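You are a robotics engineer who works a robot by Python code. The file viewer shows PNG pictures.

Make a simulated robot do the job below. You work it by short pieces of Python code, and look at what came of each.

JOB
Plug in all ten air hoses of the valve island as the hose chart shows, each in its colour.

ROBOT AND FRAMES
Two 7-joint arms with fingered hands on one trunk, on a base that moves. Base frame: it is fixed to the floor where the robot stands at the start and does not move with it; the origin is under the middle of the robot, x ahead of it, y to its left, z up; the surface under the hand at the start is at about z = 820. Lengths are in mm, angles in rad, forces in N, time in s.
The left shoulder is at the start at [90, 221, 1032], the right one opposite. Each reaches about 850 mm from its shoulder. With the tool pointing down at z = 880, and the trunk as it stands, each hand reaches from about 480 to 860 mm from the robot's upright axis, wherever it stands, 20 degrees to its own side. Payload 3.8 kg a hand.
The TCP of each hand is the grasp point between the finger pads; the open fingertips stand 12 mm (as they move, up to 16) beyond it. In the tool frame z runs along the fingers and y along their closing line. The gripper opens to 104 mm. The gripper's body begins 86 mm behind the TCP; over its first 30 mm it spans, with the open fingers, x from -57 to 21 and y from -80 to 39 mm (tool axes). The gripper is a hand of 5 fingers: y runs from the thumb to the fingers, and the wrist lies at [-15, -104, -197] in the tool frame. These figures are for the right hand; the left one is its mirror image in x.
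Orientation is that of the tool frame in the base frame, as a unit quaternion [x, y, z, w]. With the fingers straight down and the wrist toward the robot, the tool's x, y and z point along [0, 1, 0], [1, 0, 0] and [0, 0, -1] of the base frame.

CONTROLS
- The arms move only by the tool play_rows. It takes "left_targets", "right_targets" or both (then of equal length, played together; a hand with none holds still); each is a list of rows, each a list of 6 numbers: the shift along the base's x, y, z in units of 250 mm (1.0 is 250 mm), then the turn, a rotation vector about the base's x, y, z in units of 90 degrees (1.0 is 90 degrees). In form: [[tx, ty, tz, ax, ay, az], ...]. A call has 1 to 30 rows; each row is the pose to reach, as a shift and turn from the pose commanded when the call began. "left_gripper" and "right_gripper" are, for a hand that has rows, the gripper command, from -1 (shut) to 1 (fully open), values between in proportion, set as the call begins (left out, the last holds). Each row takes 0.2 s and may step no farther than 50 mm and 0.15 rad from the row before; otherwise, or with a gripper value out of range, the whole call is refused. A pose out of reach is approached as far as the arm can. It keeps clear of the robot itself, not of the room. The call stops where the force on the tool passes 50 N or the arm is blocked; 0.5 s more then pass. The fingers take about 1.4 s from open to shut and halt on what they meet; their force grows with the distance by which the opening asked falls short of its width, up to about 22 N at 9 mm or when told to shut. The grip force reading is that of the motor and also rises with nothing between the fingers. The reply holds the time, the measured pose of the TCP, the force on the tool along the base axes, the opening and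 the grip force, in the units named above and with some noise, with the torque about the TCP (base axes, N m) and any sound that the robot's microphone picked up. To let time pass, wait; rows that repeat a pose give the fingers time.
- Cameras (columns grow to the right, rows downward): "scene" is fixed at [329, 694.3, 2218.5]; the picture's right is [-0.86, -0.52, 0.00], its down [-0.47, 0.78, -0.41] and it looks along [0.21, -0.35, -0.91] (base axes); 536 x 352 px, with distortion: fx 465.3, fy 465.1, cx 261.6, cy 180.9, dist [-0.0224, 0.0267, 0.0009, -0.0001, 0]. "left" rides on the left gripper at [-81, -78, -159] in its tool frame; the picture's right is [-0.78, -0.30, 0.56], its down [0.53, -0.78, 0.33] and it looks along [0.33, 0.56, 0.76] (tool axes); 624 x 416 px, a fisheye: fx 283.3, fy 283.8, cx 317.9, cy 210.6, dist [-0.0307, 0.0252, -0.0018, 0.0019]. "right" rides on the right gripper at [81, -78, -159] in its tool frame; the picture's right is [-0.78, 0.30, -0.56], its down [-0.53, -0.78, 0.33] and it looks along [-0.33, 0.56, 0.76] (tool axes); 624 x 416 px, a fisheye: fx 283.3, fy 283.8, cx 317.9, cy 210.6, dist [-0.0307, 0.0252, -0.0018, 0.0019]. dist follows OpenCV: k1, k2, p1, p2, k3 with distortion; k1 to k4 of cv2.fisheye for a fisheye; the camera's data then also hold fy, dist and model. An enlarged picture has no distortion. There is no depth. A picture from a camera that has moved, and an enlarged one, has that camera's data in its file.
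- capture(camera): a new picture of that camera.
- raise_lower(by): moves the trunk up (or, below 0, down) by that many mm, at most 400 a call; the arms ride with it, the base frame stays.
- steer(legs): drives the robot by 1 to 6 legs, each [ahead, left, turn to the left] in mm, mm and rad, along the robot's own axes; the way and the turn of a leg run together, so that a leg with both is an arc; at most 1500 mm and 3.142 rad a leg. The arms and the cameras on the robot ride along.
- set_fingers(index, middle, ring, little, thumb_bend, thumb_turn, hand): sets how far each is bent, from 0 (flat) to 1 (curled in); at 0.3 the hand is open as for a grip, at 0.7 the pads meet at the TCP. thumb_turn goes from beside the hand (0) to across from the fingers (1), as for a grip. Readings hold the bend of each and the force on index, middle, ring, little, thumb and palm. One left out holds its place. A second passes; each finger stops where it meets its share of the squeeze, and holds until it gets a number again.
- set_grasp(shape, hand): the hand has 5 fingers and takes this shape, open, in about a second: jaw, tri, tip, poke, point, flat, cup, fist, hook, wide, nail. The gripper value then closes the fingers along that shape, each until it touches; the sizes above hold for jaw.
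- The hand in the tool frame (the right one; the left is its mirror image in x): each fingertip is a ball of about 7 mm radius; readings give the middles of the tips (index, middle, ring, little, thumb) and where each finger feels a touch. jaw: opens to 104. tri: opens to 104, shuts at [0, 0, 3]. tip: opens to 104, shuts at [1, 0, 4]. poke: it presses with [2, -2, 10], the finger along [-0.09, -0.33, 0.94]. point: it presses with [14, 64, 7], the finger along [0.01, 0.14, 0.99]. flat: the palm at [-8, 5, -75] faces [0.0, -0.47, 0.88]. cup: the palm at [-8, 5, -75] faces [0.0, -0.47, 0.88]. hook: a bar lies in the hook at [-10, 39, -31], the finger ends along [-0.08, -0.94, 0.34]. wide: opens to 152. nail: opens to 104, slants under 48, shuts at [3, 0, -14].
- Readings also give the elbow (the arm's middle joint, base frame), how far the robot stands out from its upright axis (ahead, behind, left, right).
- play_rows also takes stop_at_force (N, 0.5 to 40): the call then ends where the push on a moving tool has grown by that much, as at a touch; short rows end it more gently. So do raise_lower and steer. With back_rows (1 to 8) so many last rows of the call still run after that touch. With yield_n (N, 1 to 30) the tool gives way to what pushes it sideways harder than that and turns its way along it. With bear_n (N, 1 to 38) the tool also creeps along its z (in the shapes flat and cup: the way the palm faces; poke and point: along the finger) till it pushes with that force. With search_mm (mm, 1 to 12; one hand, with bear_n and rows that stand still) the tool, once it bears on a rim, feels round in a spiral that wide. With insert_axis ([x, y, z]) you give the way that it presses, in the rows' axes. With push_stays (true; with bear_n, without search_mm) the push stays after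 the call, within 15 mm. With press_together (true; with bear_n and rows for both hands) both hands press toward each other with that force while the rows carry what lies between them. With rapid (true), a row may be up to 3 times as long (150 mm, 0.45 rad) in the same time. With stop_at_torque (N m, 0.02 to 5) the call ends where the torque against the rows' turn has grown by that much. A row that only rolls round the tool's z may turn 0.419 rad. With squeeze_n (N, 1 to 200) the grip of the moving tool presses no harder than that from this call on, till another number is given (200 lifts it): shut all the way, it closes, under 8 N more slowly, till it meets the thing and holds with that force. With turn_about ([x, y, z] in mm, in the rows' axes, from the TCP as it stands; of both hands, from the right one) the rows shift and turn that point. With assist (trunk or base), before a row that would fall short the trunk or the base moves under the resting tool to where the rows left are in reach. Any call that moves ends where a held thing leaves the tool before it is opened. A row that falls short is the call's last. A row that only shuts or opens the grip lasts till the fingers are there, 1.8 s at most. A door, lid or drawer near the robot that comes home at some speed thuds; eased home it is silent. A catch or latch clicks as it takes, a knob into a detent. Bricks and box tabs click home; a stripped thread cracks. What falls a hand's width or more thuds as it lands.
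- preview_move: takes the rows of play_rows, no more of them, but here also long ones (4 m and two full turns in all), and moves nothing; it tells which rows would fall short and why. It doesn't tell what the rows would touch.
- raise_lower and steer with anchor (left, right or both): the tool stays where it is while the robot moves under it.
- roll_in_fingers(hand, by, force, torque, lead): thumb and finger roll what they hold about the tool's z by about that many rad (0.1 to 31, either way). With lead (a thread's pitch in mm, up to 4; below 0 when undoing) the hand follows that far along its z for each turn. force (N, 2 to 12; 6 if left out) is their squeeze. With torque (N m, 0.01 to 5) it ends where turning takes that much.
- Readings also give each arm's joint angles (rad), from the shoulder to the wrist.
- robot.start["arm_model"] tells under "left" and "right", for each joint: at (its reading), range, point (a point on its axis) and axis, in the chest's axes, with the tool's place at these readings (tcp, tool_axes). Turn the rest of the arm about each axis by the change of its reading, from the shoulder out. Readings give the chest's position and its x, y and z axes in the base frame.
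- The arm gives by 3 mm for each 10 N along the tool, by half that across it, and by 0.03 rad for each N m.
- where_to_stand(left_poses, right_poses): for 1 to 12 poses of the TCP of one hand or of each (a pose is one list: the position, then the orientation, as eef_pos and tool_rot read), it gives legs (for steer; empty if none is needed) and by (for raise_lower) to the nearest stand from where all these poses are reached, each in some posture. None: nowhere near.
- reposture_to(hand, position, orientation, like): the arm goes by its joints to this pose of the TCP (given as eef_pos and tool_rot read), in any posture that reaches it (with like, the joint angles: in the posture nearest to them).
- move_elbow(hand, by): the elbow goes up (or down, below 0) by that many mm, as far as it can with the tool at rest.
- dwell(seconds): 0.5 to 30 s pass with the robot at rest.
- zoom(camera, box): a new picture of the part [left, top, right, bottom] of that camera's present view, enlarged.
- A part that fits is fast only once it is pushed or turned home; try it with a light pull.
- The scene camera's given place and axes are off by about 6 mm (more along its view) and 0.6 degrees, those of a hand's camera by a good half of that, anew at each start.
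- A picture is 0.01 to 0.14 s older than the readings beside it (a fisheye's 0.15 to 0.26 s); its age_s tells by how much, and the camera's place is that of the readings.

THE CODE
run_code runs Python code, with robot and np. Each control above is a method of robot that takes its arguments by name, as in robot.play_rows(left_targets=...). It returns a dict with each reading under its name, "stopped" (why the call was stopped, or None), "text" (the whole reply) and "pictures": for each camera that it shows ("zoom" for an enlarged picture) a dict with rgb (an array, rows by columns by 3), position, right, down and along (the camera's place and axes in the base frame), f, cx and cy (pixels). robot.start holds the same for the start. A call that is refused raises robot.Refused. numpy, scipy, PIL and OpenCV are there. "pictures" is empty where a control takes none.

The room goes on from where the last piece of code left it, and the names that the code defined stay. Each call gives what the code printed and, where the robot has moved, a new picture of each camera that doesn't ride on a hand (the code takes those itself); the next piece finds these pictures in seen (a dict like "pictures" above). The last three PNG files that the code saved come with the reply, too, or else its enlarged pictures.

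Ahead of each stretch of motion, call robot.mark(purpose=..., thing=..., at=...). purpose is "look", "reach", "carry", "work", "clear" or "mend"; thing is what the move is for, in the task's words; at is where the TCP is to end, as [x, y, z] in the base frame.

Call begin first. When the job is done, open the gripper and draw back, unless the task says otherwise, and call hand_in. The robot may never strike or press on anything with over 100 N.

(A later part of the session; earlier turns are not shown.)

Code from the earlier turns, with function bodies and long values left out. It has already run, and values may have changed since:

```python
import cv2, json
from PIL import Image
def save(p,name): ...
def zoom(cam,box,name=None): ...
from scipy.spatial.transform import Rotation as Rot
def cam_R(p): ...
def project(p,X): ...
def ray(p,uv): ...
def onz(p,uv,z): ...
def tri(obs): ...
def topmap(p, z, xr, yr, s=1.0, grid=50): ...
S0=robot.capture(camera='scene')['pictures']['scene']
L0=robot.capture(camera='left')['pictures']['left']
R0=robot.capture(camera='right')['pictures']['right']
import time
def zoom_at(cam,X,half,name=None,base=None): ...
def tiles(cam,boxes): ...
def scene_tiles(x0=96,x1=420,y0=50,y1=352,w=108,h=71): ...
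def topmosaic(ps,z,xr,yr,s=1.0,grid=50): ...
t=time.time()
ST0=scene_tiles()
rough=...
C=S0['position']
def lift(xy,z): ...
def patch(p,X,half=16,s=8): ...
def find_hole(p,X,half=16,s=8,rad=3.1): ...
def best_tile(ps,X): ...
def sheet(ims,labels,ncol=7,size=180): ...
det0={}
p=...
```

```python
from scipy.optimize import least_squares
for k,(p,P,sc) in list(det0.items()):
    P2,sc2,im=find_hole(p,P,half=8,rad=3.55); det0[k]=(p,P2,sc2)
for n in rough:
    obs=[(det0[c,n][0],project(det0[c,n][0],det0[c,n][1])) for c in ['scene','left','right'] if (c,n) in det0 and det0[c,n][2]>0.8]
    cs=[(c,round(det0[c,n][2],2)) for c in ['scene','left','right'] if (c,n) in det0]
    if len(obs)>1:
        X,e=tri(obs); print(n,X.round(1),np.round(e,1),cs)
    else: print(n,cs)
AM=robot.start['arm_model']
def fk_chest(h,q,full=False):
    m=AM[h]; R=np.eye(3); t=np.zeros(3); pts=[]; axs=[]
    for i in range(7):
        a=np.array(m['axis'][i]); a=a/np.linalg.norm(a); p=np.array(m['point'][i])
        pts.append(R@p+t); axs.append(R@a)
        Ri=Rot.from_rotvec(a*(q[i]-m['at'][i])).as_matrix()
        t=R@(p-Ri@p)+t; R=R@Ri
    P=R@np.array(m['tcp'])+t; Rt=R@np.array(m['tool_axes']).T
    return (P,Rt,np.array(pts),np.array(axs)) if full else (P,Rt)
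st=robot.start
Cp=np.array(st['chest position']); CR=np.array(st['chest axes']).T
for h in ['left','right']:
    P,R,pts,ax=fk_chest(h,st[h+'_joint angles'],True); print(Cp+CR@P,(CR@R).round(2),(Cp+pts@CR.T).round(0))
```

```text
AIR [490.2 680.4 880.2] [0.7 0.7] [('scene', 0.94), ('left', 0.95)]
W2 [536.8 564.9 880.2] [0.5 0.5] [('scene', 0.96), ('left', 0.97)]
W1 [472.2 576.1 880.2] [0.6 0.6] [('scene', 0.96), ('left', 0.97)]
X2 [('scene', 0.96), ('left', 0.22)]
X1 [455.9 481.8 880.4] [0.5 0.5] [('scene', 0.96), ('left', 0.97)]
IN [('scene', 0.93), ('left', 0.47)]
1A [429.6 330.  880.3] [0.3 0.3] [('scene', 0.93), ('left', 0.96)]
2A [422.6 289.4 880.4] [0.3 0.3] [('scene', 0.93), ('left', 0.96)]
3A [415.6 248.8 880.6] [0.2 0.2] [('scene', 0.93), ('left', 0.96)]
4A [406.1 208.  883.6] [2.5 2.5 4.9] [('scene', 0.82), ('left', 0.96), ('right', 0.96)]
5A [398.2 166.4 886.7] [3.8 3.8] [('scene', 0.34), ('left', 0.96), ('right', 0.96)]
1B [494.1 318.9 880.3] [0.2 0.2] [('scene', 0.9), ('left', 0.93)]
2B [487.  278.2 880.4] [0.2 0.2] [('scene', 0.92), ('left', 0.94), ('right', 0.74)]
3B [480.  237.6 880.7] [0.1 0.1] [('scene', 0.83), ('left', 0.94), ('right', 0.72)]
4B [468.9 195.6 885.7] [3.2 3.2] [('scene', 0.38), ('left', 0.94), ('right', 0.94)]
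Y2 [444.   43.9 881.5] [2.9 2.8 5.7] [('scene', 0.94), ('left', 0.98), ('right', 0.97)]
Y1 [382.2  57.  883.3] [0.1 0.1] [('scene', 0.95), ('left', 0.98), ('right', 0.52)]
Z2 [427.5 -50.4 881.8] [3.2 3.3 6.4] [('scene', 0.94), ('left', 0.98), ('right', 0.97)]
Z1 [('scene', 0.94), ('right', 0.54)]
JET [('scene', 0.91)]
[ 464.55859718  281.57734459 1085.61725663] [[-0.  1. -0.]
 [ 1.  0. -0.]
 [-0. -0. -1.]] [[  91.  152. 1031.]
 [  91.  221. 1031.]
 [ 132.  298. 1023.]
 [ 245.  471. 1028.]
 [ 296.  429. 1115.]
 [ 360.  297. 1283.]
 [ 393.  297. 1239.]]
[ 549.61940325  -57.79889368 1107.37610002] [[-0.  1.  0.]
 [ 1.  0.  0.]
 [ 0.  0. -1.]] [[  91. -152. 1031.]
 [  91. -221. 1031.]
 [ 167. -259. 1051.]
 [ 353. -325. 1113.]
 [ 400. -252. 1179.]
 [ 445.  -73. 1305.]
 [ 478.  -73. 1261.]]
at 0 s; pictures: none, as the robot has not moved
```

```python
def rodr(a,th):
    K=np.array([[0,-a[2],a[1]],[a[2],0,-a[0]],[-a[1],a[0],0]]); return np.eye(3)+np.sin(th)*K+(1-np.cos(th))*K@K
AMa={h:(np.array(AM[h]['axis'])/np.linalg.norm(AM[h]['axis'],axis=1)[:,None],np.array(AM[h]['point']),np.array(AM[h]['at']),np.array(AM[h]['tcp']),Rot.from_matrix(np.array(AM[h]['tool_axes']).T).as_matrix(),np.array(AM[h]['range'])) for h in AM}
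def fkc(h,q):
    A,Pp,at,tcp,Rt,_=AMa[h]; R=np.eye(3); t=np.zeros(3); pts=np.zeros((7,3)); axs=np.zeros((7,3))
    for i in range(7):
        pts[i]=R@Pp[i]+t; axs[i]=R@A[i]; Ri=rodr(A[i],q[i]-at[i]); t=R@(Pp[i]-Ri@Pp[i])+t; R=R@Ri
    return R@tcp+t,R@Rt,pts,axs
def logR(R):
    v=np.array([R[2,1]-R[1,2],R[0,2]-R[2,0],R[1,0]-R[0,1]])/2; s=np.linalg.norm(v); c=(np.trace(R)-1)/2
    if s<1e-6: return v if c>0 else Rot.from_matrix(R).as_rotvec()
    return v/s*np.arctan2(s,c)
def ik(h,P,R,q0,chest,it=60,center=0.05):
    cp,cR=chest; Pc=cR.T@(np.array(P)-cp); Rc=cR.T@R; q=np.array(q0,float); rg=AMa[h][5]
    for k in range(it):
        p,r,pts,ax=fkc(h,q); e=np.r_[(Pc-p)/300,logR(Rc@r.T)]
        J=np.vstack([np.cross(ax,p-pts).T/300,ax.T])
        lo=q-rg[:,0]; hi=rg[:,1]-q
        g=np.exp(-lo/0.25)-np.exp(-hi/0.25)
        Jp=J.T@np.linalg.inv(J@J.T+1e-3*np.eye(6))
        dq=Jp@e+((np.eye(7)-Jp@J)@g*center*6 if k<it-8 else 0)
        dq*=min(1,0.4/max(np.abs(dq).max(),1e-9)); q=np.clip(q+dq,rg[:,0],rg[:,1])
    p,r,pts,ax=fkc(h,q); err=np.linalg.norm(Pc-p)+300*np.linalg.norm(logR(Rc@r.T))
    return q,err,np.minimum(q-rg[:,0],rg[:,1]-q).min(),cp+pts@cR.T
SG={'left':-1,'right':1}; Z=np.array([0,0,1.])
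def hd(deg): return np.array([np.cos(np.radians(deg)),np.sin(np.radians(deg)),0])
def R_from(e,z,h):
    x=SG[h]*e; return np.array([x,np.cross(z,x),z]).T
def R_pick(h,ddeg,al):
    d=hd(ddeg); a=np.radians(al); return R_from(np.cos(a)*d+np.sin(a)*Z,np.sin(a)*d-np.cos(a)*Z,h)
def R_ins(h,hdeg,al):
    d=hd(hdeg); a=np.radians(al); return R_from(-np.sin(a)*d-np.cos(a)*Z,np.cos(a)*d-np.sin(a)*Z,h)
def chest_at(dx=0,dy=0,th=0,dz=0):
    Rz=rodr(Z,np.radians(th)); return (np.array([dx,dy,dz])+Rz@Cp,Rz@CR)
qL0=np.array(st['left_joint angles']); qR0=np.array(st['right_joint angles'])
seedsL=[qL0,np.array([1.2,0.9,-0.5,1.5,1.3,-1.2,0.0]),np.array([1.2,0.9,0.5,1.5,-1.3,1.2,0.0]),np.array([1.5,0.5,-1,1.5,0,-0.5,-1.5])]
def best_ik(h,P,R,chest,seeds):
    res=[ik(h,P,R,s,chest) for s in seeds]
    return max(res,key=lambda r:(r[1]<3,r[2]-r[1]*0.01))
t=time.time()
for dz in [0,150]:
  print('dz',dz)
  for x in [550,620,680]:
    row=[]
    for y in [-200,-100,0,100,200,300,400]:
        q,err,m,pts=ik('left',[x,y,828],R_pick('left',180,32),qL0,chest_at(dz=dz))
        row.append('%4.0f/%.2f'%(err,m))
    print(x,row)
print(time.time()-t)
```

```text
dz 0
550 ['  65/0.15', '   0/0.27', '   0/0.40', '   0/0.33', '   0/0.23', '   0/0.08', '  54/0.00']
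620 [' 116/0.00', '  67/0.05', '  39/0.07', '  27/0.09', '  34/0.00', '  66/0.00', ' 112/0.00']
680 [' 183/0.00', ' 137/0.00', ' 111/0.00', ' 103/0.00', ' 114/0.00', ' 142/0.00', ' 188/0.00']
dz 150
550 ['  92/0.17', '  30/0.27', '   0/0.37', '   0/0.39', '   0/0.28', '  14/0.09', '  67/0.04']
620 [' 156/0.18', ' 104/0.28', '  75/0.37', '  65/0.27', '  74/0.16', ' 104/0.05', ' 152/0.00']
680 [' 188/0.06', ' 171/0.30', ' 143/0.35', ' 135/0.25', ' 147/0.14', ' 180/0.03', ' 226/0.00']
1.4621000289916992
at 0 s; pictures: none, as the robot has not moved
```

```python
robot.mark(purpose='reach',thing='air hose plug',at=[464,281,1087])
r=robot.set_grasp(shape='tip',hand='left'); print(r['text'])
Lt=robot.capture(camera='left')['pictures']['left']; save(Lt,'left.png')
p=zoom('scene',[255,160,375,240],'z1.png')
p=zoom('scene',[290,110,536,352],'z2.png')
```

```text
time: 0.9
left_eef_pos: [464.1, 281.6, 1086.8]
left_tool_rot: [0.706, 0.708, 0.001, 0.0]
left_ft_force: [-0.1, -0.4, 0.4]
left_torque: [0.0, 0.02, -0.03]
left_gripper_width: 103.0
left_finger_force: 0.1
left_shape: tip
left_bend: [0.31, 0.9, 0.93, 0.92, 0.3, 0.97]
left_finger forces: [0.0, 0.1, 0.0, 0.0, 0.0, 0.0]
left_fingertips: [[-1.1, 57.3, 2.8], [8.7, -4.7, -42.0], [24.5, -7.0, -51.9], [36.9, -8.0, -55.1], [0.0, -59.0, 2.1]]
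left_joint angles: [1.667, 1.07, -0.478, 2.039, 1.367, -2.011, 0.716]
left_elbow: [246.4, 473.3, 1026.8]
right_eef_pos: [549.4, -57.0, 1108.0]
right_tool_rot: [0.707, 0.707, 0.0, 0.0]
right_ft_force: [0.4, -0.7, 0.1]
right_torque: [-0.01, 0.03, 0.01]
right_gripper_width: 103.6
right_finger_force: 0.1
right_shape: jaw
right_bend: [0.3, 0.3, 0.3, 0.3, 0.3, 0.97]
right_finger forces: [0.1, 0.0, 0.0, 0.0, 0.0, 0.0]
right_fingertips: [[5.5, 57.9, 3.0], [-11.0, 59.3, 3.6], [-27.5, 59.2, -0.2], [-43.6, 57.2, -19.2], [-0.2, -59.1, 2.4]]
right_joint angles: [2.105, 0.449, -1.052, 1.62, -1.932, 1.904, -2.126]
right_elbow: [354.9, -324.0, 1114.5]
trunk travel left (down, up): [-125.0, 331.0]
robot x, y, heading: [-1.0, 1.7, -0.003]
stands out: [625.0, 316.0, 550.0, 401.0]
chest position: [52.8, 0.2, 1042.4]
chest axes: [[0.9593, 0.0, -0.2825], [0.0, 1.0, -0.0001], [0.2825, 0.0001, 0.9593]]
at 1 s; pictures: scene, left.png, z1.png, z2.png
```

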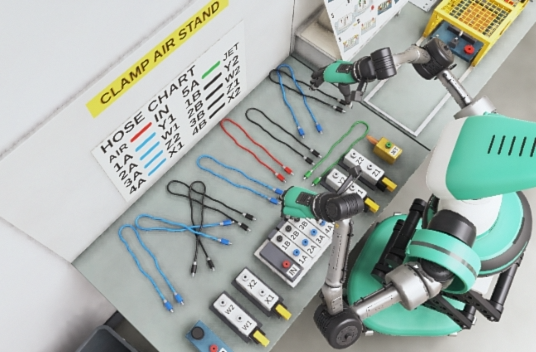

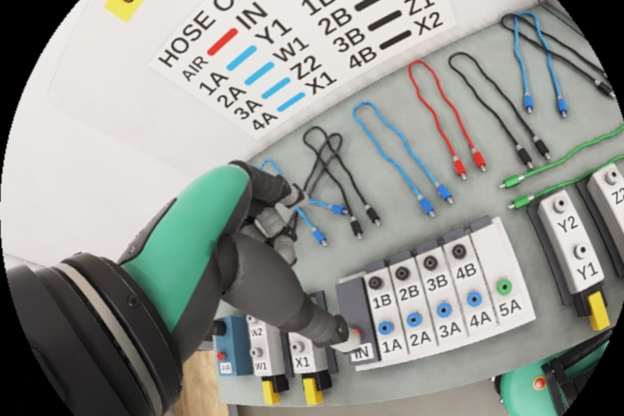

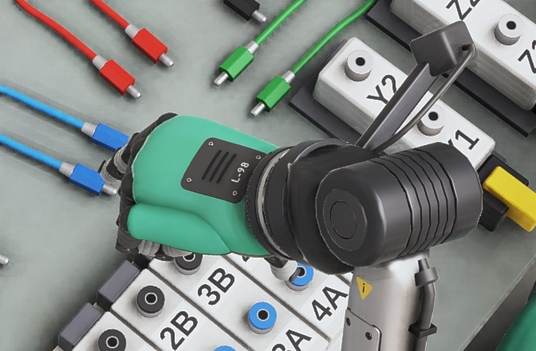

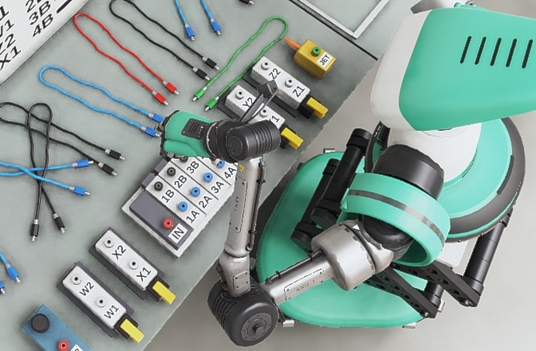

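```python
def pose(r,h): return np.array(r[h+'_eef_pos'],float),Rot.from_quat(r[h+'_tool_rot']).as_matrix()
P,R=pose(r,'left')
p=zoom('left',[190,140,390,380])
im=p['rgb'].copy()
for f in r['left_fingertips']+[[0,0,0]]:
    X=P+R@np.array(f); u,v=project(p,X); dist=(X-p['position'])@p['along']; cv2.circle(im,(int(u),int(v)),int(7*p['f']/dist),(255,0,0),1)
Image.fromarray(cv2.resize(im,None,fx=1.6,fy=1.6)).save('z1.png')
print(R.T@(p['position']-P))
# base outline on planes
for uv in [(339,250),(345,310),(380,333),(450,335),(470,300),(400,218)]:
    print(uv,onz(S0,uv,250).round(),onz(S0,uv,120).round())
```

```text
[ -80.95499394  -78.40642452 -157.92571529]
(339, 250) [323.  55. 250.] [323.  13. 120.]
(345, 310) [184. 268. 250.] [175. 240. 120.]
(380, 333) [ 21. 276. 250.] [  1. 249. 120.]
(450, 335) [-225.  137.  250.] [-262.  100.  120.]
(470, 300) [-244.  -37.  250.] [-282.  -86.  120.]
(400, 218) [ 157. -217.  250.] [ 145. -278.  120.]
at 1 s; pictures: z1.png
```

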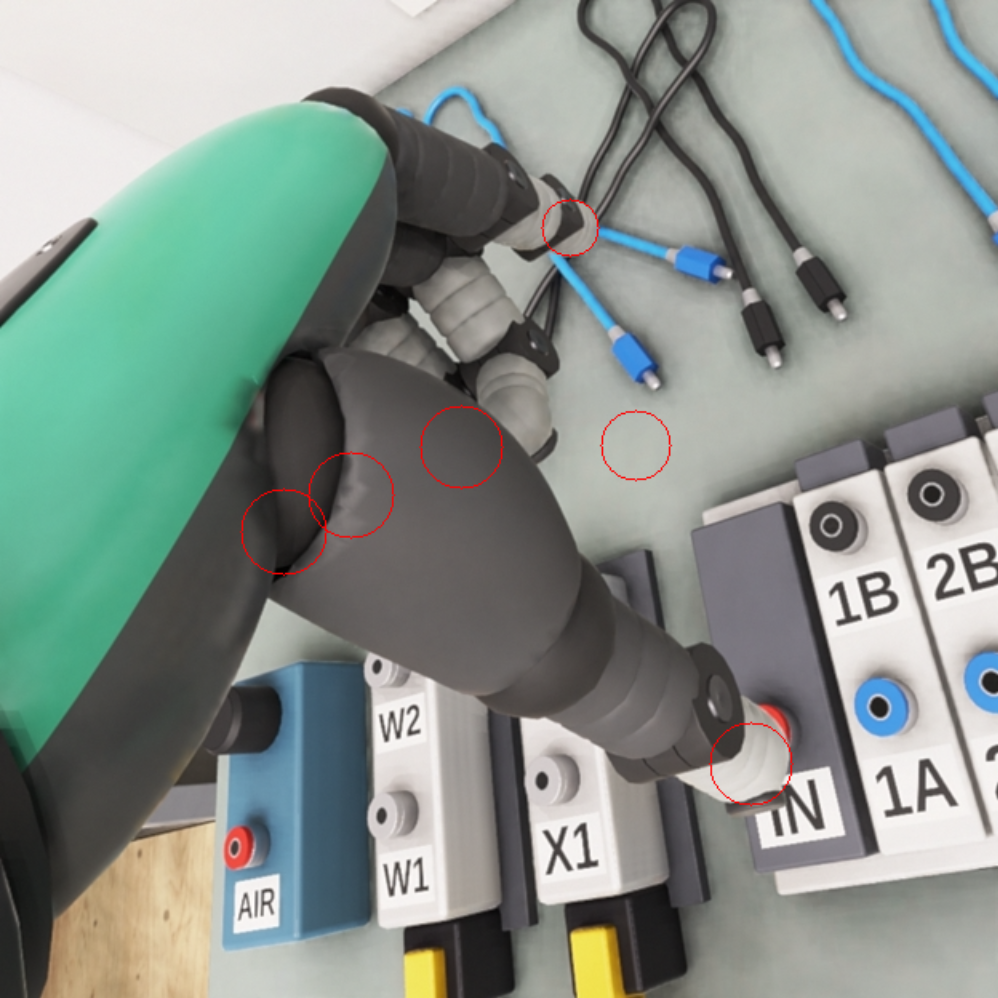

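```python
def on_plane(p,uv,P0,n):
    d=ray(p,uv); o=np.array(p['position']); return o+d*((P0-o)@n)/(d@n)
for name,uv,x in [('midDIP',(530,345),9),('midDIP edge',(556,355),9),('mid nail',(552,440),9),('midPIP',(440,280),10),('ringPIP',(385,335),26),('ringDIP',(470,385),25),('idxDIP',(568,205),-2),('thumbIP',(712,690),-8)]:
    X=on_plane(p,np.array(uv)/1.6,P+R@np.array([x,0,0]),R[:,0]); print(name,(R.T@(X-P)).round())
TH=-9.7; N=hd(TH); T=hd(TH+90)
def W(n,t,z): return N*n+T*t+Z*z
def scan(al,dz,n0):
    ch=chest_at(dx=0,dy=0,th=0,dz=dz)
    print('alpha',al,'dz',dz)
    for x in [500,540,580]:
        print(' pick',x,['%3.0f/%.2f'%ik('left',[x,y,830],R_pick('left',180,al),qL0,ch)[1:3] for y in [-100,0,100,200,300,400]])
    for x in [330,370,430]:
      for hh in [0,-25,-50]:
        out=[]
        for y in [-100,0,100,200,300,400]:
            q,e,m,pts=ik('left',[x,y,897],R_ins('left',hh,al),[1.0,0.9,-0.3,2.0,0.8,-0.5,0],ch); out.append('%3.0f/%.2f'%(e,m))
        print(' ins',x,hh,out)
for dz in [0,100,200]: scan(35,dz,0)
```

```text
midDIP [  9.  26. -12.]
midDIP edge [ 9. 26. -4.]
mid nail [  9.   3. -15.]
midPIP [ 10.  34. -35.]
ringPIP [ 26.  31. -35.]
ringDIP [ 25.  25. -14.]
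idxDIP [-2. 64.  4.]
thumbIP [ -8. -50. -18.]
alpha 35 dz 0
 pick 500 ['  0/0.50', '  0/0.47', '  0/0.39', '  0/0.29', '  0/0.16', ' 17/0.00']
 pick 540 ['  0/0.29', '  0/0.38', '  0/0.31', '  0/0.21', '  0/0.05', ' 68/0.00']
 pick 580 [' 32/0.10', '  6/0.06', '  0/0.16', '  0/0.01', ' 65/0.00', ' 95/0.00']
 ins 330 0 [' 40/0.00', '684/0.00', '496/0.00', '299/0.00', ' 89/0.00', '  2/0.00']
 ins 330 -25 [' 92/0.00', '618/0.00', '420/0.00', '149/0.00', '  0/0.10', '  0/0.25']
 ins 330 -50 ['  0/0.03', ' 81/0.00', ' 59/0.00', '  0/0.09', '  0/0.35', '  0/0.38']
 ins 370 0 ['  0/0.00', '249/0.00', '528/0.00', '339/0.00', ' 83/0.00', '  0/0.14']
 ins 370 -25 [' 12/0.00', '172/0.00', '207/0.00', ' 57/0.00', '  0/0.19', '  0/0.36']
 ins 370 -50 ['  0/0.16', '  0/0.05', '  0/0.07', '  0/0.21', '  0/0.45', '  0/0.39']
 ins 430 0 ['  0/0.13', ' 83/0.00', '213/0.00', '152/0.00', '  0/0.04', '  0/0.33']
 ins 430 -25 ['  0/0.16', '  0/0.01', '  7/0.00', '  0/0.11', '  0/0.34', '  0/0.50']
 ins 430 -50 ['  0/0.37', '  0/0.27', '  0/0.28', '  0/0.41', '  0/0.63', '  0/0.37']
alpha 35 dz 100
 pick 500 ['  0/0.43', '  0/0.52', '  0/0.45', '  0/0.35', '  0/0.23', ' 20/0.00']
 pick 540 [' 10/0.08', '  0/0.42', '  0/0.36', '  0/0.26', '  0/0.06', ' 55/0.00']
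 pick 580 [' 55/0.27', ' 26/0.32', ' 10/0.10', ' 22/0.13', ' 49/0.02', '102/0.00']
 ins 330 0 ['  0/0.03', '233/0.00', '423/0.00', '366/0.00', ' 61/0.00', '  0/0.21']
 ins 330 -25 [' 20/0.00', '202/0.00', '230/0.00', ' 68/0.00', '  0/0.18', '  0/0.38']
 ins 330 -50 ['  0/0.11', '  3/0.00', '  0/0.01', '  0/0.16', '  0/0.41', '  0/0.54']
 ins 370 0 ['  0/0.08', '143/0.00', '355/0.00', '226/0.00', '  7/0.00', '  0/0.29']
 ins 370 -25 ['  0/0.07', ' 82/0.00', '104/0.00', '  0/0.02', '  0/0.26', '  0/0.47']
 ins 370 -50 ['  0/0.23', '  0/0.13', '  0/0.14', '  0/0.28', '  0/0.51', '  0/0.53']
 ins 430 0 ['  0/0.20', ' 13/0.00', '106/0.00', ' 59/0.00', '  0/0.12', '  0/0.39']
 ins 430 -25 ['  0/0.23', '  0/0.09', '  0/0.07', '  0/0.18', '  0/0.40', '  0/0.61']
 ins 430 -50 ['  0/0.43', '  0/0.33', '  0/0.35', '  0/0.47', '  0/0.70', '  0/0.46']
alpha 35 dz 200
 pick 500 ['  6/0.05', '  0/0.53', '  0/0.47', '  0/0.38', '  0/0.21', ' 40/0.03']
 pick 540 [' 51/0.31', ' 20/0.40', '  4/0.20', ' 10/0.08', ' 38/0.00', ' 90/0.00']
 pick 580 [' 91/0.28', ' 62/0.41', ' 53/0.33', ' 60/0.23', ' 86/0.12', '136/0.00']
 ins 330 0 ['  0/0.23', '  0/0.02', ' 73/0.00', ' 49/0.00', '  0/0.15', '  0/0.42']
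 ins 330 -25 ['  0/0.18', '  0/0.04', '  0/0.02', '  0/0.14', '  0/0.36', '  0/0.62']
 ins 330 -50 ['  0/0.31', '  0/0.20', '  0/0.22', '  0/0.35', '  0/0.58', '  0/0.65']
 ins 370 0 ['  0/0.28', '  0/0.07', ' 16/0.00', '  0/0.03', '  0/0.20', '  0/0.46']
 ins 370 -25 ['  0/0.26', '  0/0.13', '  0/0.11', '  0/0.22', '  0/0.44', '  0/0.69']
 ins 370 -50 ['  0/0.41', '  0/0.32', '  0/0.33', '  0/0.46', '  0/0.68', '  0/0.60']
 ins 430 0 ['  0/0.39', '  0/0.19', '  0/0.11', '  0/0.15', '  0/0.31', '  0/0.56']
 ins 430 -25 ['  0/0.41', '  0/0.28', '  0/0.27', '  0/0.37', '  0/0.57', '  0/0.83']
 ins 430 -50 ['  0/0.55', '  0/0.51', '  0/0.52', '  0/0.64', '  0/0.77', '  0/0.48']
at 1 s; pictures: none, as the robot has not moved
```

```python
r=robot.capture(camera='left'); print(r.keys()); print(r['text'])
p=zoom('left',[190,140,390,380]); print(p['age_s'])
im=p['rgb'].copy()
for f in r.get('left_fingertips',[])+[[0,0,0]]:
    X=P+R@np.array(f); u,v=project(p,X); dist=(X-p['position'])@p['along']; cv2.circle(im,(int(u),int(v)),int(7*p['f']/dist),(255,0,0),1)
Image.fromarray(cv2.resize(im,None,fx=1.6,fy=1.6)).save('z1.png')
```

```text
dict_keys(['stopped', 'text', 'taken', 'pictures'])
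taken
0.243
at 1 s; pictures: z1.png
```

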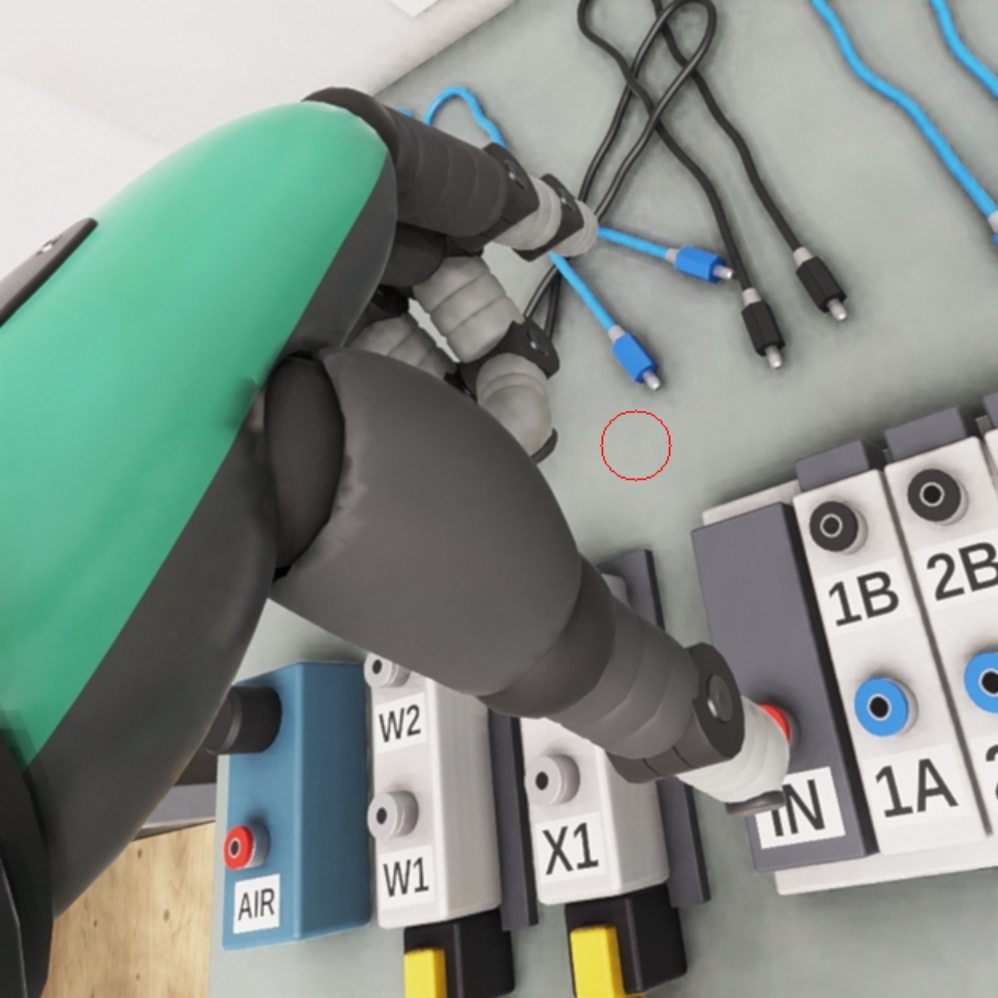

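```python
cur=dict(robot.start); cur.update({k:v for k,v in globals().get('r',{}).items() if k.startswith('left_')})
def row_of(P0,R0,P,R): return list((np.array(P)-P0)/250)+list(Rot.from_matrix(R@R0.T).as_rotvec()/(np.pi/2))
def preview(h,poses):
    P0,R0=pose(cur,h)
    rows=[[float(v) for v in row_of(P0,R0,P,R)] for P,R in poses]
    return robot.preview_move(**{h+'_targets':rows})
def q_of(R): return [float(v) for v in Rot.from_matrix(R).as_quat()]
al=35
pk=(np.array([555,20,831.]),R_pick('left',172,al)); up=(pk[0]+[0,0,100],pk[1])
for hh in [-20,-35,-50]:
    ins=(np.array([494,319,895.]),R_ins('left',TH+hh,al)); hov=(ins[0]+[0,0,40],ins[1])
    r=preview('left',[up,pk,up,hov,ins]); print(hh,r['text'])
    ins=(np.array([446,44,895.]),R_ins('left',TH+hh,al)); hov=(ins[0]+[0,0,40],ins[1])
    r=preview('left',[up,pk,up,hov,ins]); print(hh,'Y2',r['text'])
print(r.keys())
```

```text
-20 every row is in reach
left fingertips at the last pose, as now bent (base frame): [[467.0, 268.0, 892.0], [471.0, 337.0, 926.0], [473.0, 339.0, 945.0], [477.0, 338.0, 957.0], [525.0, 369.0, 894.0]]
-20 Y2 every row is in reach
left fingertips at the last pose, as now bent (base frame): [[419.0, -7.0, 892.0], [423.0, 62.0, 926.0], [425.0, 64.0, 945.0], [429.0, 63.0, 957.0], [477.0, 94.0, 894.0]]
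-35 every row is in reach
left fingertips at the last pose, as now bent (base frame): [[454.0, 276.0, 892.0], [476.0, 342.0, 926.0], [479.0, 344.0, 945.0], [483.0, 341.0, 957.0], [537.0, 360.0, 894.0]]
-35 Y2 every row is in reach
left fingertips at the last pose, as now bent (base frame): [[406.0, 1.0, 892.0], [428.0, 67.0, 926.0], [431.0, 69.0, 945.0], [435.0, 66.0, 957.0], [489.0, 85.0, 894.0]]
-50 every row is in reach
left fingertips at the last pose, as now bent (base frame): [[445.0, 288.0, 892.0], [483.0, 346.0, 926.0], [486.0, 347.0, 945.0], [489.0, 343.0, 957.0], [546.0, 347.0, 894.0]]
-50 Y2 every row is in reach
left fingertips at the last pose, as now bent (base frame): [[397.0, 13.0, 892.0], [435.0, 71.0, 926.0], [438.0, 72.0, 945.0], [441.0, 68.0, 957.0], [498.0, 72.0, 894.0]]
dict_keys(['stopped', 'text', 'every row is in reach', 'left fingertips at the last pose, as now bent (base frame)', 'pictures'])
at 1 s; pictures: scene
```

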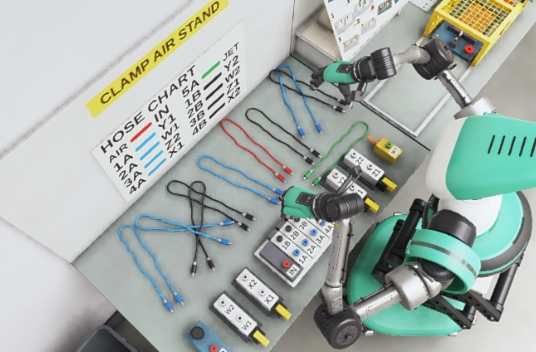

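```python
t=time.time()
def ok(r): return r['text'].startswith('every')
pk=(np.array([540,150,831.]),R_pick('left',180,al)); up=(pk[0]+[0,0,100],pk[1])
msgs={}
for x in [368,433]:
  for hh in [-15,-30,-45]:
    out=''
    for y in [-100,0,100,150,200,300,400,500]:
        ins=(np.array([x,y,897.]),R_ins('left',hh,al)); hov=(ins[0]+[0,0,40],ins[1])
        r=preview('left',[up,hov,ins]); out+=' %d:%s'%(y,'ok' if ok(r) else '--'); msgs[x,hh,y]=r['text']
    print(x,hh,out)
print(time.time()-t)
for k in list(msgs):
    if not msgs[k].startswith('every') and k[1]==-30: print(k,msgs[k][:400])
```

```text
368 -15  -100:-- 0:-- 100:-- 150:-- 200:-- 300:ok 400:ok 500:ok
368 -30  -100:ok 0:-- 100:-- 150:-- 200:-- 300:ok 400:ok 500:ok
368 -45  -100:ok 0:-- 100:ok 150:ok 200:ok 300:ok 400:ok 500:ok
433 -15  -100:ok 0:-- 100:-- 150:-- 200:ok 300:ok 400:ok 500:ok
433 -30  -100:ok 0:ok 100:ok 150:ok 200:ok 300:ok 400:ok 500:ok
433 -45  -100:ok 0:ok 100:ok 150:ok 200:ok 300:ok 400:ok 500:ok
14.709712505340576
(368, -30, 0) left hand would fall short: row 2, 3 (row 2: joint 4 at its end (1 is at the shoulder); short by 38.0 mm and 0.279 rad; the last pose is in reach with the trunk moved by 100.0 mm; with assist the robot looks for a place from which the rows are in reach)
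left fingertips at the last pose, as now bent (base frame): [[341.0, -51.0, 894.0], [345.0, 18.0, 928.0], [347.0, 20.0, 947.0], [351.0, 19.0, 959.
(368, -30, 100) left hand would fall short: row 2, 3 (row 2: joint 4 at its end (1 is at the shoulder); short by 31.0 mm and 0.279 rad; the last pose is in reach with the trunk moved by 100.0 mm; with assist the robot looks for a place from which the rows are in reach)
left fingertips at the last pose, as now bent (base frame): [[341.0, 49.0, 894.0], [345.0, 118.0, 928.0], [347.0, 120.0, 947.0], [351.0, 119.0, 95
(368, -30, 150) left hand would fall short: row 2, 3 (row 2: joint 4 at its end (1 is at the shoulder); short by 23.0 mm and 0.227 rad; the last pose is in reach with the trunk moved by 100.0 mm; with assist the robot looks for a place from which the rows are in reach)
left fingertips at the last pose, as now bent (base frame): [[341.0, 99.0, 894.0], [345.0, 168.0, 928.0], [347.0, 170.0, 947.0], [351.0, 169.0, 95
(368, -30, 200) left hand would fall short: row 2, 3 (row 2: joint 4 at its end (1 is at the shoulder); short by 4.0 mm and 0.035 rad; the last pose is in reach with the trunk moved by 50.0 mm; with assist the robot looks for a place from which the rows are in reach)
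left fingertips at the last pose, as now bent (base frame): [[341.0, 149.0, 894.0], [345.0, 218.0, 928.0], [347.0, 220.0, 947.0], [351.0, 219.0, 959
at 1 s; pictures: scene
```

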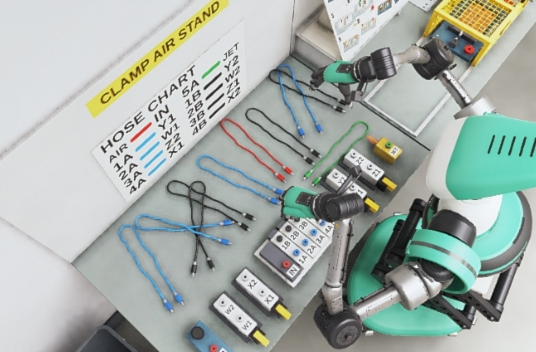

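```python
pr=zoom_at('left',[590,105,828],22,None,L0)
def plugR(yaw,pitch=0,roll=0):
    # columns: axis (toward tip), side, up
    return Rot.from_euler('ZYX',[yaw,pitch,roll],degrees=True).as_matrix()
def hexv(w,k): 
    a=np.radians(60*k); r=w/np.sqrt(3); return np.array([0,r*np.sin(a),r*np.cos(a)])
pts=[(-1,0,(353,187)),(1,0,(411,298)),(-1,-1,(310,217)),(1,-1,(367,331)),(1,-2,(371,347)),(-1,1,(399,182)),(1,1,(460,291)),(1,2,(461,313))]
def f(x):
    Rr=plugR(x[2],0,x[3]); c=np.array([x[0],x[1],828.5])
    return np.concatenate([project(pr,c+Rr@(hexv(x[4],k)+[s*x[5]/2,0,0]))-uv for s,k,uv in pts]+[project(pr,c+Rr@[x[6],0,0])-(438,369),project(pr,c+Rr@[-x[7],0,0])-(326,163)])
s=least_squares(f,[593,88,167,0,16,26,25,23]); print(s.x.round(2),np.abs(s.fun).max())
```

```text
[5.9032e+02 8.9200e+01 1.6718e+02 1.3000e-01 1.3610e+01 2.3630e+01
 2.1650e+01 2.3010e+01] 3.6824622515780447
at 1 s; pictures: 128_zoom.png
```

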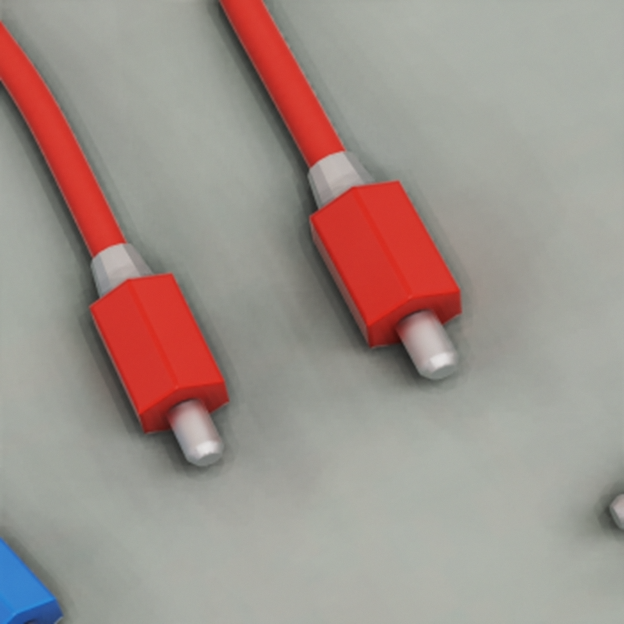

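```python
from scipy.ndimage import map_coordinates
from scipy.optimize import minimize
PW=13.85; PL=12.0; TIP=22.0
HV=np.array([hexv(PW,k) for k in range(6)])
def plug_edges(c,Rr,campos,n=8,parts='bsf'):
    o=Rr.T@(np.array(campos)-c); segs=[]
    fn=[(HV[k]+HV[(k+1)%6])/2 for k in range(6)]
    vis=[(o-f)@f>0 for f in fn]; ex=np.array([PL,0,0])
    if 'b' in parts:
      for k in range(6):
        a,b=vis[k-1],vis[k]
        if a or b: segs.append((HV[k]-ex,HV[k]+ex,1.0 if a!=b else 0.35,n))
        for s in (1,-1):
            fv=s*o[0]>PL
            if vis[k] or fv: segs.append((HV[k]+s*ex,HV[(k+1)%6]+s*ex,(1.0 if vis[k]!=fv else 0.35) if vis[k] else 0.3,3))
    rad=np.array([0,o[1],o[2]]); rad/=np.linalg.norm(rad); sd=np.cross([1,0,0],rad); X=np.array([1.,0,0])
    cs=o[0]/np.linalg.norm(o); sn=np.sqrt(1-cs*cs)
    if 's' in parts:
        x0=12.5 if cs>0 else min(20,12.5+6.5*(-cs)/sn)
        for s in (1,-1): segs.append((X*x0+s*3*sd,X*20.8+s*3*sd,1.0,6))
        for a0 in (-1.2,-0.4,0.4):
            sg=-1 if cs>0 else 1
            pa=lambda a:X*(TIP-0.15)+2.2*(sg*rad*np.cos(a)+sd*np.sin(a))
            segs.append((pa(a0),pa(a0+0.8),1.0,2))
    if 'f' in parts:
        x0=12.5 if cs<0 else min(21,12.5+3.5*cs/sn)
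        for s in (1,-1): segs.append((-X*x0+s*(5.4-(x0-12)*0.15)*sd,-X*21.5+s*3.95*sd,0.5,4))
    A=[];D=[];Wt=[]
    for a,b,w,m in segs:
        for t in (np.arange(m)+0.5)/m: A.append(a+(b-a)*t); D.append((b-a)/np.linalg.norm(b-a)); Wt.append(w)
    return np.array(A),np.array(D),np.array(Wt),segs
def grads(p,sig):
    im=np.sqrt(p['rgb'].astype(np.float32))*16
    im=cv2.GaussianBlur(im,(0,0),sig)
    return cv2.Sobel(im,cv2.CV_32F,1,0)/8*sig,cv2.Sobel(im,cv2.CV_32F,0,1)/8*sig
def samp(img,uv): return cv2.remap(img,uv[None,:,0].astype(np.float32),uv[None,:,1].astype(np.float32),cv2.INTER_LINEAR)[0]
def edge_score(p,G,c,Rr,E):
    A,D,Wt=E[:3]; X=c+A@Rr.T; uv=project(p,X); t=project(p,X+D@Rr.T*0.5)-uv; t/=np.linalg.norm(t,axis=1)[:,None]+1e-9
    gx=samp(G[0],uv); gy=samp(G[1],uv)
    gn=np.linalg.norm(-t[:,1:2]*gx+t[:,0:1]*gy,axis=1); gt=np.linalg.norm(t[:,0:1]*gx+t[:,1:2]*gy,axis=1)
    g=np.maximum(gn-gt,0)
    return (Wt*g/(g+20)).sum()/Wt.sum()
def fit_plug(ps,make,x0,steps,rng=None,prior=None,parts='bsf',ntry=400):
    # make(x)->(centre,R); ps: list of pictures
    x=np.array(x0,float); steps=np.array(steps,float); rs=np.random.RandomState(0)
    c,Rr=make(x); ppm=[p['f']/((c-p['position'])@p['along']) for p in ps]
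    for lv,smm in enumerate([0.8,0.35,0.15]):
        Gs=[grads(p,max(0.8,smm*k)) for p,k in zip(ps,ppm)]; c,Rr=make(x); Es=[plug_edges(c,Rr,p['position'],parts=parts) for p in ps]
        def cost(y):
            c,Rr=make(y); return -np.mean([edge_score(p,G,c,Rr,E) for p,G,E in zip(ps,Gs,Es)])+(prior(y) if prior else 0)
        starts=[x]
        if lv==0 and rng is not None:
            cand=[x]+[x+rs.uniform(-1,1,len(x))*np.array(rng) for _ in range(ntry)]; cs=[cost(y) for y in cand]
            starts=[cand[i] for i in np.argsort(cs)[:5]]
        res=[minimize(cost,y,method='Nelder-Mead',options=dict(initial_simplex=np.vstack([y,y+np.diag(steps*smm/0.8)]),xatol=0.02,fatol=1e-4,maxfev=500)) for y in starts]
        b=min(res,key=lambda r:r.fun); x=b.x
    return x,-b.fun
def draw_plug(im,p,c,Rr,col=(255,255,0),k=1):
    for a,b,w,m in plug_edges(c,Rr,p['position'])[3]:
        u=project(p,np.array([c+Rr@a,c+Rr@b]))*k+(k-1)/2; cv2.line(im,tuple((u[0]*16).astype(int)),tuple((u[1]*16).astype(int)),col,1,cv2.LINE_AA,4)
def crop_over(p,c,Rr,half_mm=32,size=300):
    u,v=project(p,c); k=p['f']/((c-p['position'])@p['along']); s=size/(2*half_mm*k)
    q=dict(p); q['f']=p['f']*s; q['cx']=(p['cx']-u)*s+size/2; q['cy']=(p['cy']-v)*s+size/2
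    if 'fy' in q: q['fy']=p['fy']*s
    q['rgb']=cv2.warpAffine(p['rgb'],np.array([[s,0,size/2-u*s],[0,s,size/2-v*s]]),(size,size),flags=cv2.INTER_CUBIC)
    im=q['rgb'].copy(); draw_plug(im,q,c,Rr); return im
ZP=828.0
def table_plug(p,xy,yaw,z=ZP,rng=(4,4,6)):
    make=lambda x:(np.array([x[0],x[1],z]),plugR(x[2]))
    x,s=fit_plug([p],make,[xy[0],xy[1],yaw],[1,1,3],rng=rng); return x,s,crop_over(p,*make(x))
plugs={'B1a':(674,651,160),'B1b':(661,617,160),'K1a':(674,522,116),'K1b':(638,483,149),'B2a':(639,402,193),'B2b':(666,345,220),'K2a':(615,329,177),'K2b':(618,293,184),
'B3a':(578,206,183),'B3b':(580,170,183),'Ra':(602,123,167),'Rb':(594,88,167),'K3a':(552,22,172),'K3b':(547,-14,172),'B4a':(627,-62,141),'B4b':(583,-107,139),'K4a':(560,-209,182),'K4b':(561,-243,182),'Ga':(531,68,79),'Gb':(495,75,80)}
ims=[];ls=[];pm={}
for n in ['K3a','K3b','Ga','Rb']:
    x,y,a=plugs[n]; X=np.array([x,y,ZP])
    for cam,base in [('scene',S0),('left',L0),('right',R0)]:
        p=best_tile(ST0,X) if cam=='scene' else zoom_at(cam,X,24,None,base)
        xx,s,im=table_plug(p,(x-(7 if cam=='right' else 0),y),a,rng=(6,6,6)); pm[n,cam]=(p,xx); print(n,cam,xx.round(1),round(s,2)); ims.append(im); ls.append(n+cam)
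Image.fromarray(sheet(ims,ls,6,220)).save('s1.png')
```

```text
K3a scene [550.9  22.5 170.8] 0.43
K3a left [549.8  22.6 171. ] 0.29
K3a right [543.2  16.1 170.5] 0.42
K3b scene [545.4 -13.  170.5] 0.41
K3b left [543.6 -12.3 171.7] 0.31
K3b right [537.3 -19.6 170.2] 0.37
Ga scene [530.3  69.   77.8] 0.45
Ga left [528.8  68.7  78.6] 0.32
Ga right [522.5  62.8  77.8] 0.36
Rb scene [593.1  89.7 167.1] 0.39
Rb left [590.8  88.9 167. ] 0.35
Rb right [585.5  83.1 166.7] 0.38
at 1 s; pictures: s1.png
```

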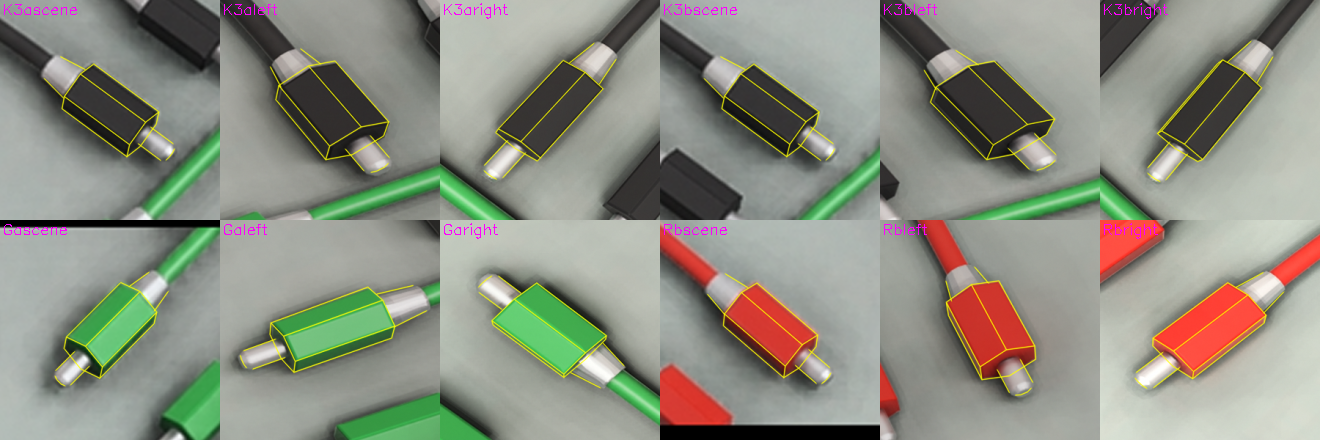

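```python
from scipy.interpolate import CubicSpline, PchipInterpolator
from scipy.spatial.transform import Slerp
log=[]
def upd(r):
    for k,v in r.items():
        if k not in('pictures',): cur[k]=v
    log.append({k:v for k,v in r.items() if k!='pictures'}); return r
def brief(r,hs=('left','right')):
    print('t',r['time'],'stopped',r['stopped'])
    for h in hs:
        print(' ',h,'pos',r[h+'_eef_pos'],'F',r[h+'_ft_force'],'w',r[h+'_gripper_width'],'ff',r[h+'_finger forces'],'q',np.round(r[h+'_joint angles'],2).tolist())
    known=('time','left_','right_','trunk travel','robot x','stands out','chest ')
    for l in r['text'].split('\n'):
        if not l.startswith(known) or 'touch' in l or 'mean' in l: print('  >',l)
def path_poses(P0,R0,wps,vmax=42.,wmax=0.135,n=None,ease=True):
    Ps=np.array([P0]+[np.array(w[0],float) for w in wps]); Rs=Rot.from_matrix(np.array([R0]+[w[1] for w in wps]))
    d=np.linalg.norm(np.diff(Ps,axis=0),axis=1); a=(Rs[1:]*Rs[:-1].inv()).magnitude()
    s=np.r_[0,np.cumsum(np.maximum(np.maximum(d/vmax,a/wmax),1e-3))]
    fP=PchipInterpolator(s,Ps,axis=0); sl=Slerp(s,Rs)
    u=np.linspace(0,s[-1],400); PP=fP(u); RR=sl(u)
    ds=np.maximum(np.linalg.norm(np.diff(PP,axis=0),axis=1)/vmax,(RR[1:]*RR[:-1].inv()).magnitude()/wmax)+1e-9
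    S=np.r_[0,np.cumsum(ds)]
    def prof(n):
        w=np.ones(n)
        if ease and n>=4: w[0]=0.55; w[-1]=0.3; w[-2]=0.7
        elif ease and n>=2: w[-1]=0.5
        return w
    if n is None:
        n=1
        while prof(n).sum()<S[-1]: n+=1
    w=prof(n); uu=np.clip(np.interp(np.cumsum(w)/w.sum()*S[-1],S,u),0,s[-1])
    return [(p,r) for p,r in zip(fP(uu),sl(uu).as_matrix())]
def gval(w): return float(np.clip(2*w/104-1,-1,1))
def rows_for(h,poses,ref=None):
    P0,R0=ref if ref is not None else pose(cur,h)
    return [[float(v) for v in row_of(P0,R0,P,R)] for P,R in poses]
def go(h,wps,width=None,hold=0,vmax=42.,wmax=0.135,n=None,ease=True,dry=False,quiet=False,**kw):
    P0,R0=pose(cur,h); ps=path_poses(P0,R0,wps,vmax,wmax,n,ease); ps+= [ps[-1]]*hold
    rows=rows_for(h,ps)
    if dry:
        r=robot.preview_move(**{h+'_targets':rows}); print(len(rows),'rows:',r['text'].split('\n')[0]); return r
    a={h+'_targets':rows}
    if width is not None: a[h+'_gripper']=gval(width)
    r=upd(robot.play_rows(**a,**kw))
    if not quiet: brief(r,[h])
    return r
def grasp_pose(h,x,al,back=0.0,zc=ZP,tipz=3.5):
    R=R_pick(h,x[2],al); c=np.array([x[0],x[1],zc])-hd(x[2])*back
    return c-R@np.array([SG[h]*0.5,0,tipz]),R
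Pg,Rg=grasp_pose('left',(550.0,22.5,171),35,back=2)
pre=Pg+[0,0,55]
wps=[((pre+np.array([0,25,70])),Slerp([0,1],Rot.from_matrix([pose(cur,'left')[1],Rg]))(0.85).as_matrix()),(pre,Rg)]
if ok(go('left',wps,dry=True)):
    robot.mark(purpose='reach',thing='black hose plug for 1B',at=[float(v) for v in Pg])
    r=go('left',wps,width=24)
    print(r['left_fingertips'],r['left_bend'],r['chest position'],r['chest axes'],r['right_eef_pos'],r['pictures'].keys())
    L1=robot.capture(camera='left')['pictures']['left']; save(L1,'left.png')
    R1=robot.capture(camera='right')['pictures']['right']; save(R1,'right.png')
```

```text
15 rows: every row is in reach
t 4.7 stopped None
  left pos [555.0, 22.0, 884.1] F [-1.2, -0.1, 0.2] w 23.2 ff [0.0, 0.1, 0.0, 0.0, 0.0, 0.0] q [1.73, 0.04, -1.02, 0.5, 1.88, -1.98, -0.89]
  > left joints allow a turn about the tool's z of: [0.0, -1.92]
[[0.2, 18.8, 4.1], [9.6, -3.8, -47.5], [23.7, -7.5, -55.3], [36.1, -8.2, -61.8], [0.1, -19.7, 3.4]] [0.61, 0.93, 0.95, 0.96, 0.61, 1.0] [52.3, -0.5, 1042.1] [[0.959, 0.0, -0.2835], [0.0, 1.0, 0.0], [0.2835, 0.0, 0.959]] [549.2, -57.2, 1107.8] dict_keys([])
at 5 s; pictures: scene, left.png, right.png
```

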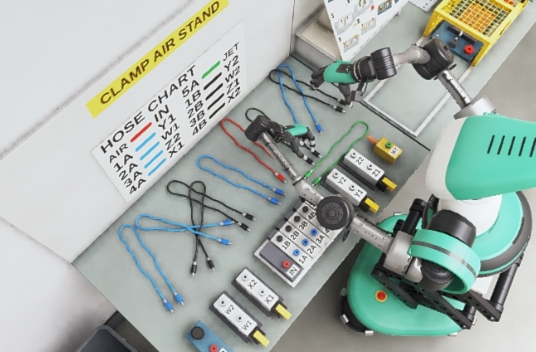

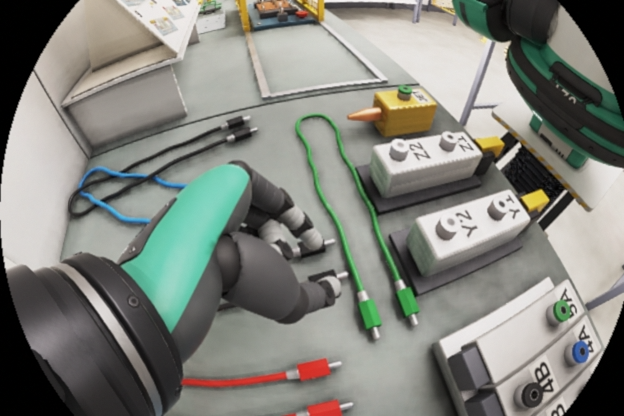

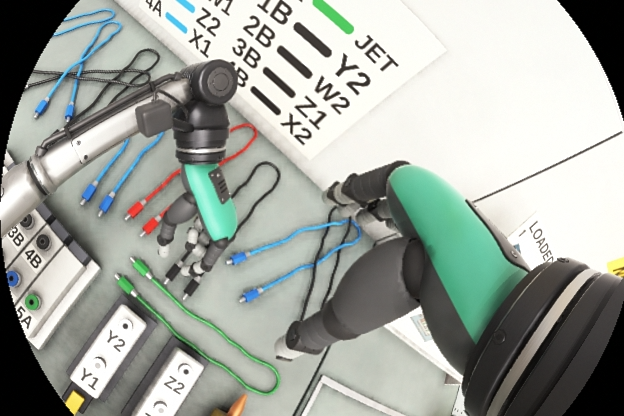

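```python
print(cur['left_elbow'],cur['left_tool_rot'],q_of(Rg),pre)
ports={}
for n,xy in rough.items():
    p,P,sc=det0['scene',n]; ports[n]=onz(p,project(p,P),880.4) if sc>0.85 else lift(xy,880.4)
# observation store: (camera, view id, landmark, picture header, pixel)
OBS=[]; VIEWS={}
def head(p): return {k:v for k,v in p.items() if k!='rgb'}
def add_obs(cam,vid,name,p,X,sig=0.25): OBS.append((cam,vid,name,head(p),project(p,X),sig))
for (c,n),(p,P,sc) in det0.items():
    if sc>0.88: add_obs(c,c+'0',n,p,P)
for (n,c),(p,xx) in pm.items(): add_obs(c,c+'0',n,p,np.array([xx[0],xx[1],ZP]),0.4)
ims=[];ls=[]
for n in ['JET','Z2','Z1','Y2','Y1','5A','4A','4B']:
    p=zoom_at('left',ports[n],40,None,L1); P,sc,im=find_hole(p,ports[n],half=16,rad=3.55); ims.append(im); ls.append('%s %.2f'%(n,sc)); print(n,(P-ports[n]).round(1),round(sc,2))
    if sc>0.85: add_obs('left','left1',n,p,P)
for n in ['Ga','Rb','K3a','K3b']:
    x,y,a=pm[n,'left'][1]; p=zoom_at('left',[x,y,ZP],45,None,L1); xx,s,im=table_plug(p,(x,y),a,rng=(5,5,3)); print(n,xx.round(1),(xx-[x,y,a]).round(1),round(s,2)); ims.append(im); ls.append(n)
    if n in('Ga','Rb'): add_obs('left','left1',n,p,np.array([xx[0],xx[1],ZP]),0.4)
ST1=[zoom_at('scene',ports[n],45,None,S0) for n in ['4A','4B','Y1']]
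for n in ['4A','5A','3B','4B','Y1']:
    p=best_tile(ST1,ports[n]); P,sc,im=find_hole(p,ports[n],half=12,rad=3.55); print('scene',n,(P-ports[n]).round(1),round(sc,2))
    if sc>0.88: add_obs('scene','scene0',n,p,P)
Image.fromarray(sheet(ims,ls,6,200)).save('s1.png')
p=zoom_at('right',np.array(cur['left_eef_pos'])+[20,0,20],55,'z1.png',R1)
p=zoom_at('scene',np.array(cur['left_eef_pos'])+[20,0,30],45,'z2.png',S0)
```

```text
[382.5, 207.1, 1008.6] [0.95, -0.075, -0.301, -0.024] [0.9507769596760114, -0.07482776953602358, -0.29977882387988847, -0.02359310510922393] [554.3627118   21.80901433 885.58024394]
JET [-2.4 -6.7  0. ] 0.9
Z2 [-2.6 -7.1  0. ] 0.88
Z1 [-2.2 -6.9  0. ] 0.97
Y2 [-2.6 -7.   0. ] 0.97
Y1 [-2.3 -7.   0. ] 0.98
5A [-2.  -7.2  0. ] 0.9
4A [-2.2 -6.9  0. ] 0.91
4B [-2.2 -7.   0. ] 0.91
Ga [529.8  60.4  78. ] [ 0.9 -8.3 -0.6] 0.36
Rb [591.5  80.2 167. ] [ 0.7 -8.7 -0.1] 0.35
K3a [550.9  20.2 171.5] [ 1.  -2.4  0.5] 0.14
K3b [545.1 -19.2 163.7] [ 1.5 -6.9 -8. ] 0.19
scene 4A [0.8 7.6 0. ] 0.36
scene 5A [6.7 7.6 0. ] 0.37
scene 3B [-0.3 -0.2  0. ] 0.91
scene 4B [-0.1  0.   0. ] 0.91
scene Y1 [-0.1 -0.1  0. ] 0.95
at 5 s; pictures: s1.png, z1.png, z2.png
```

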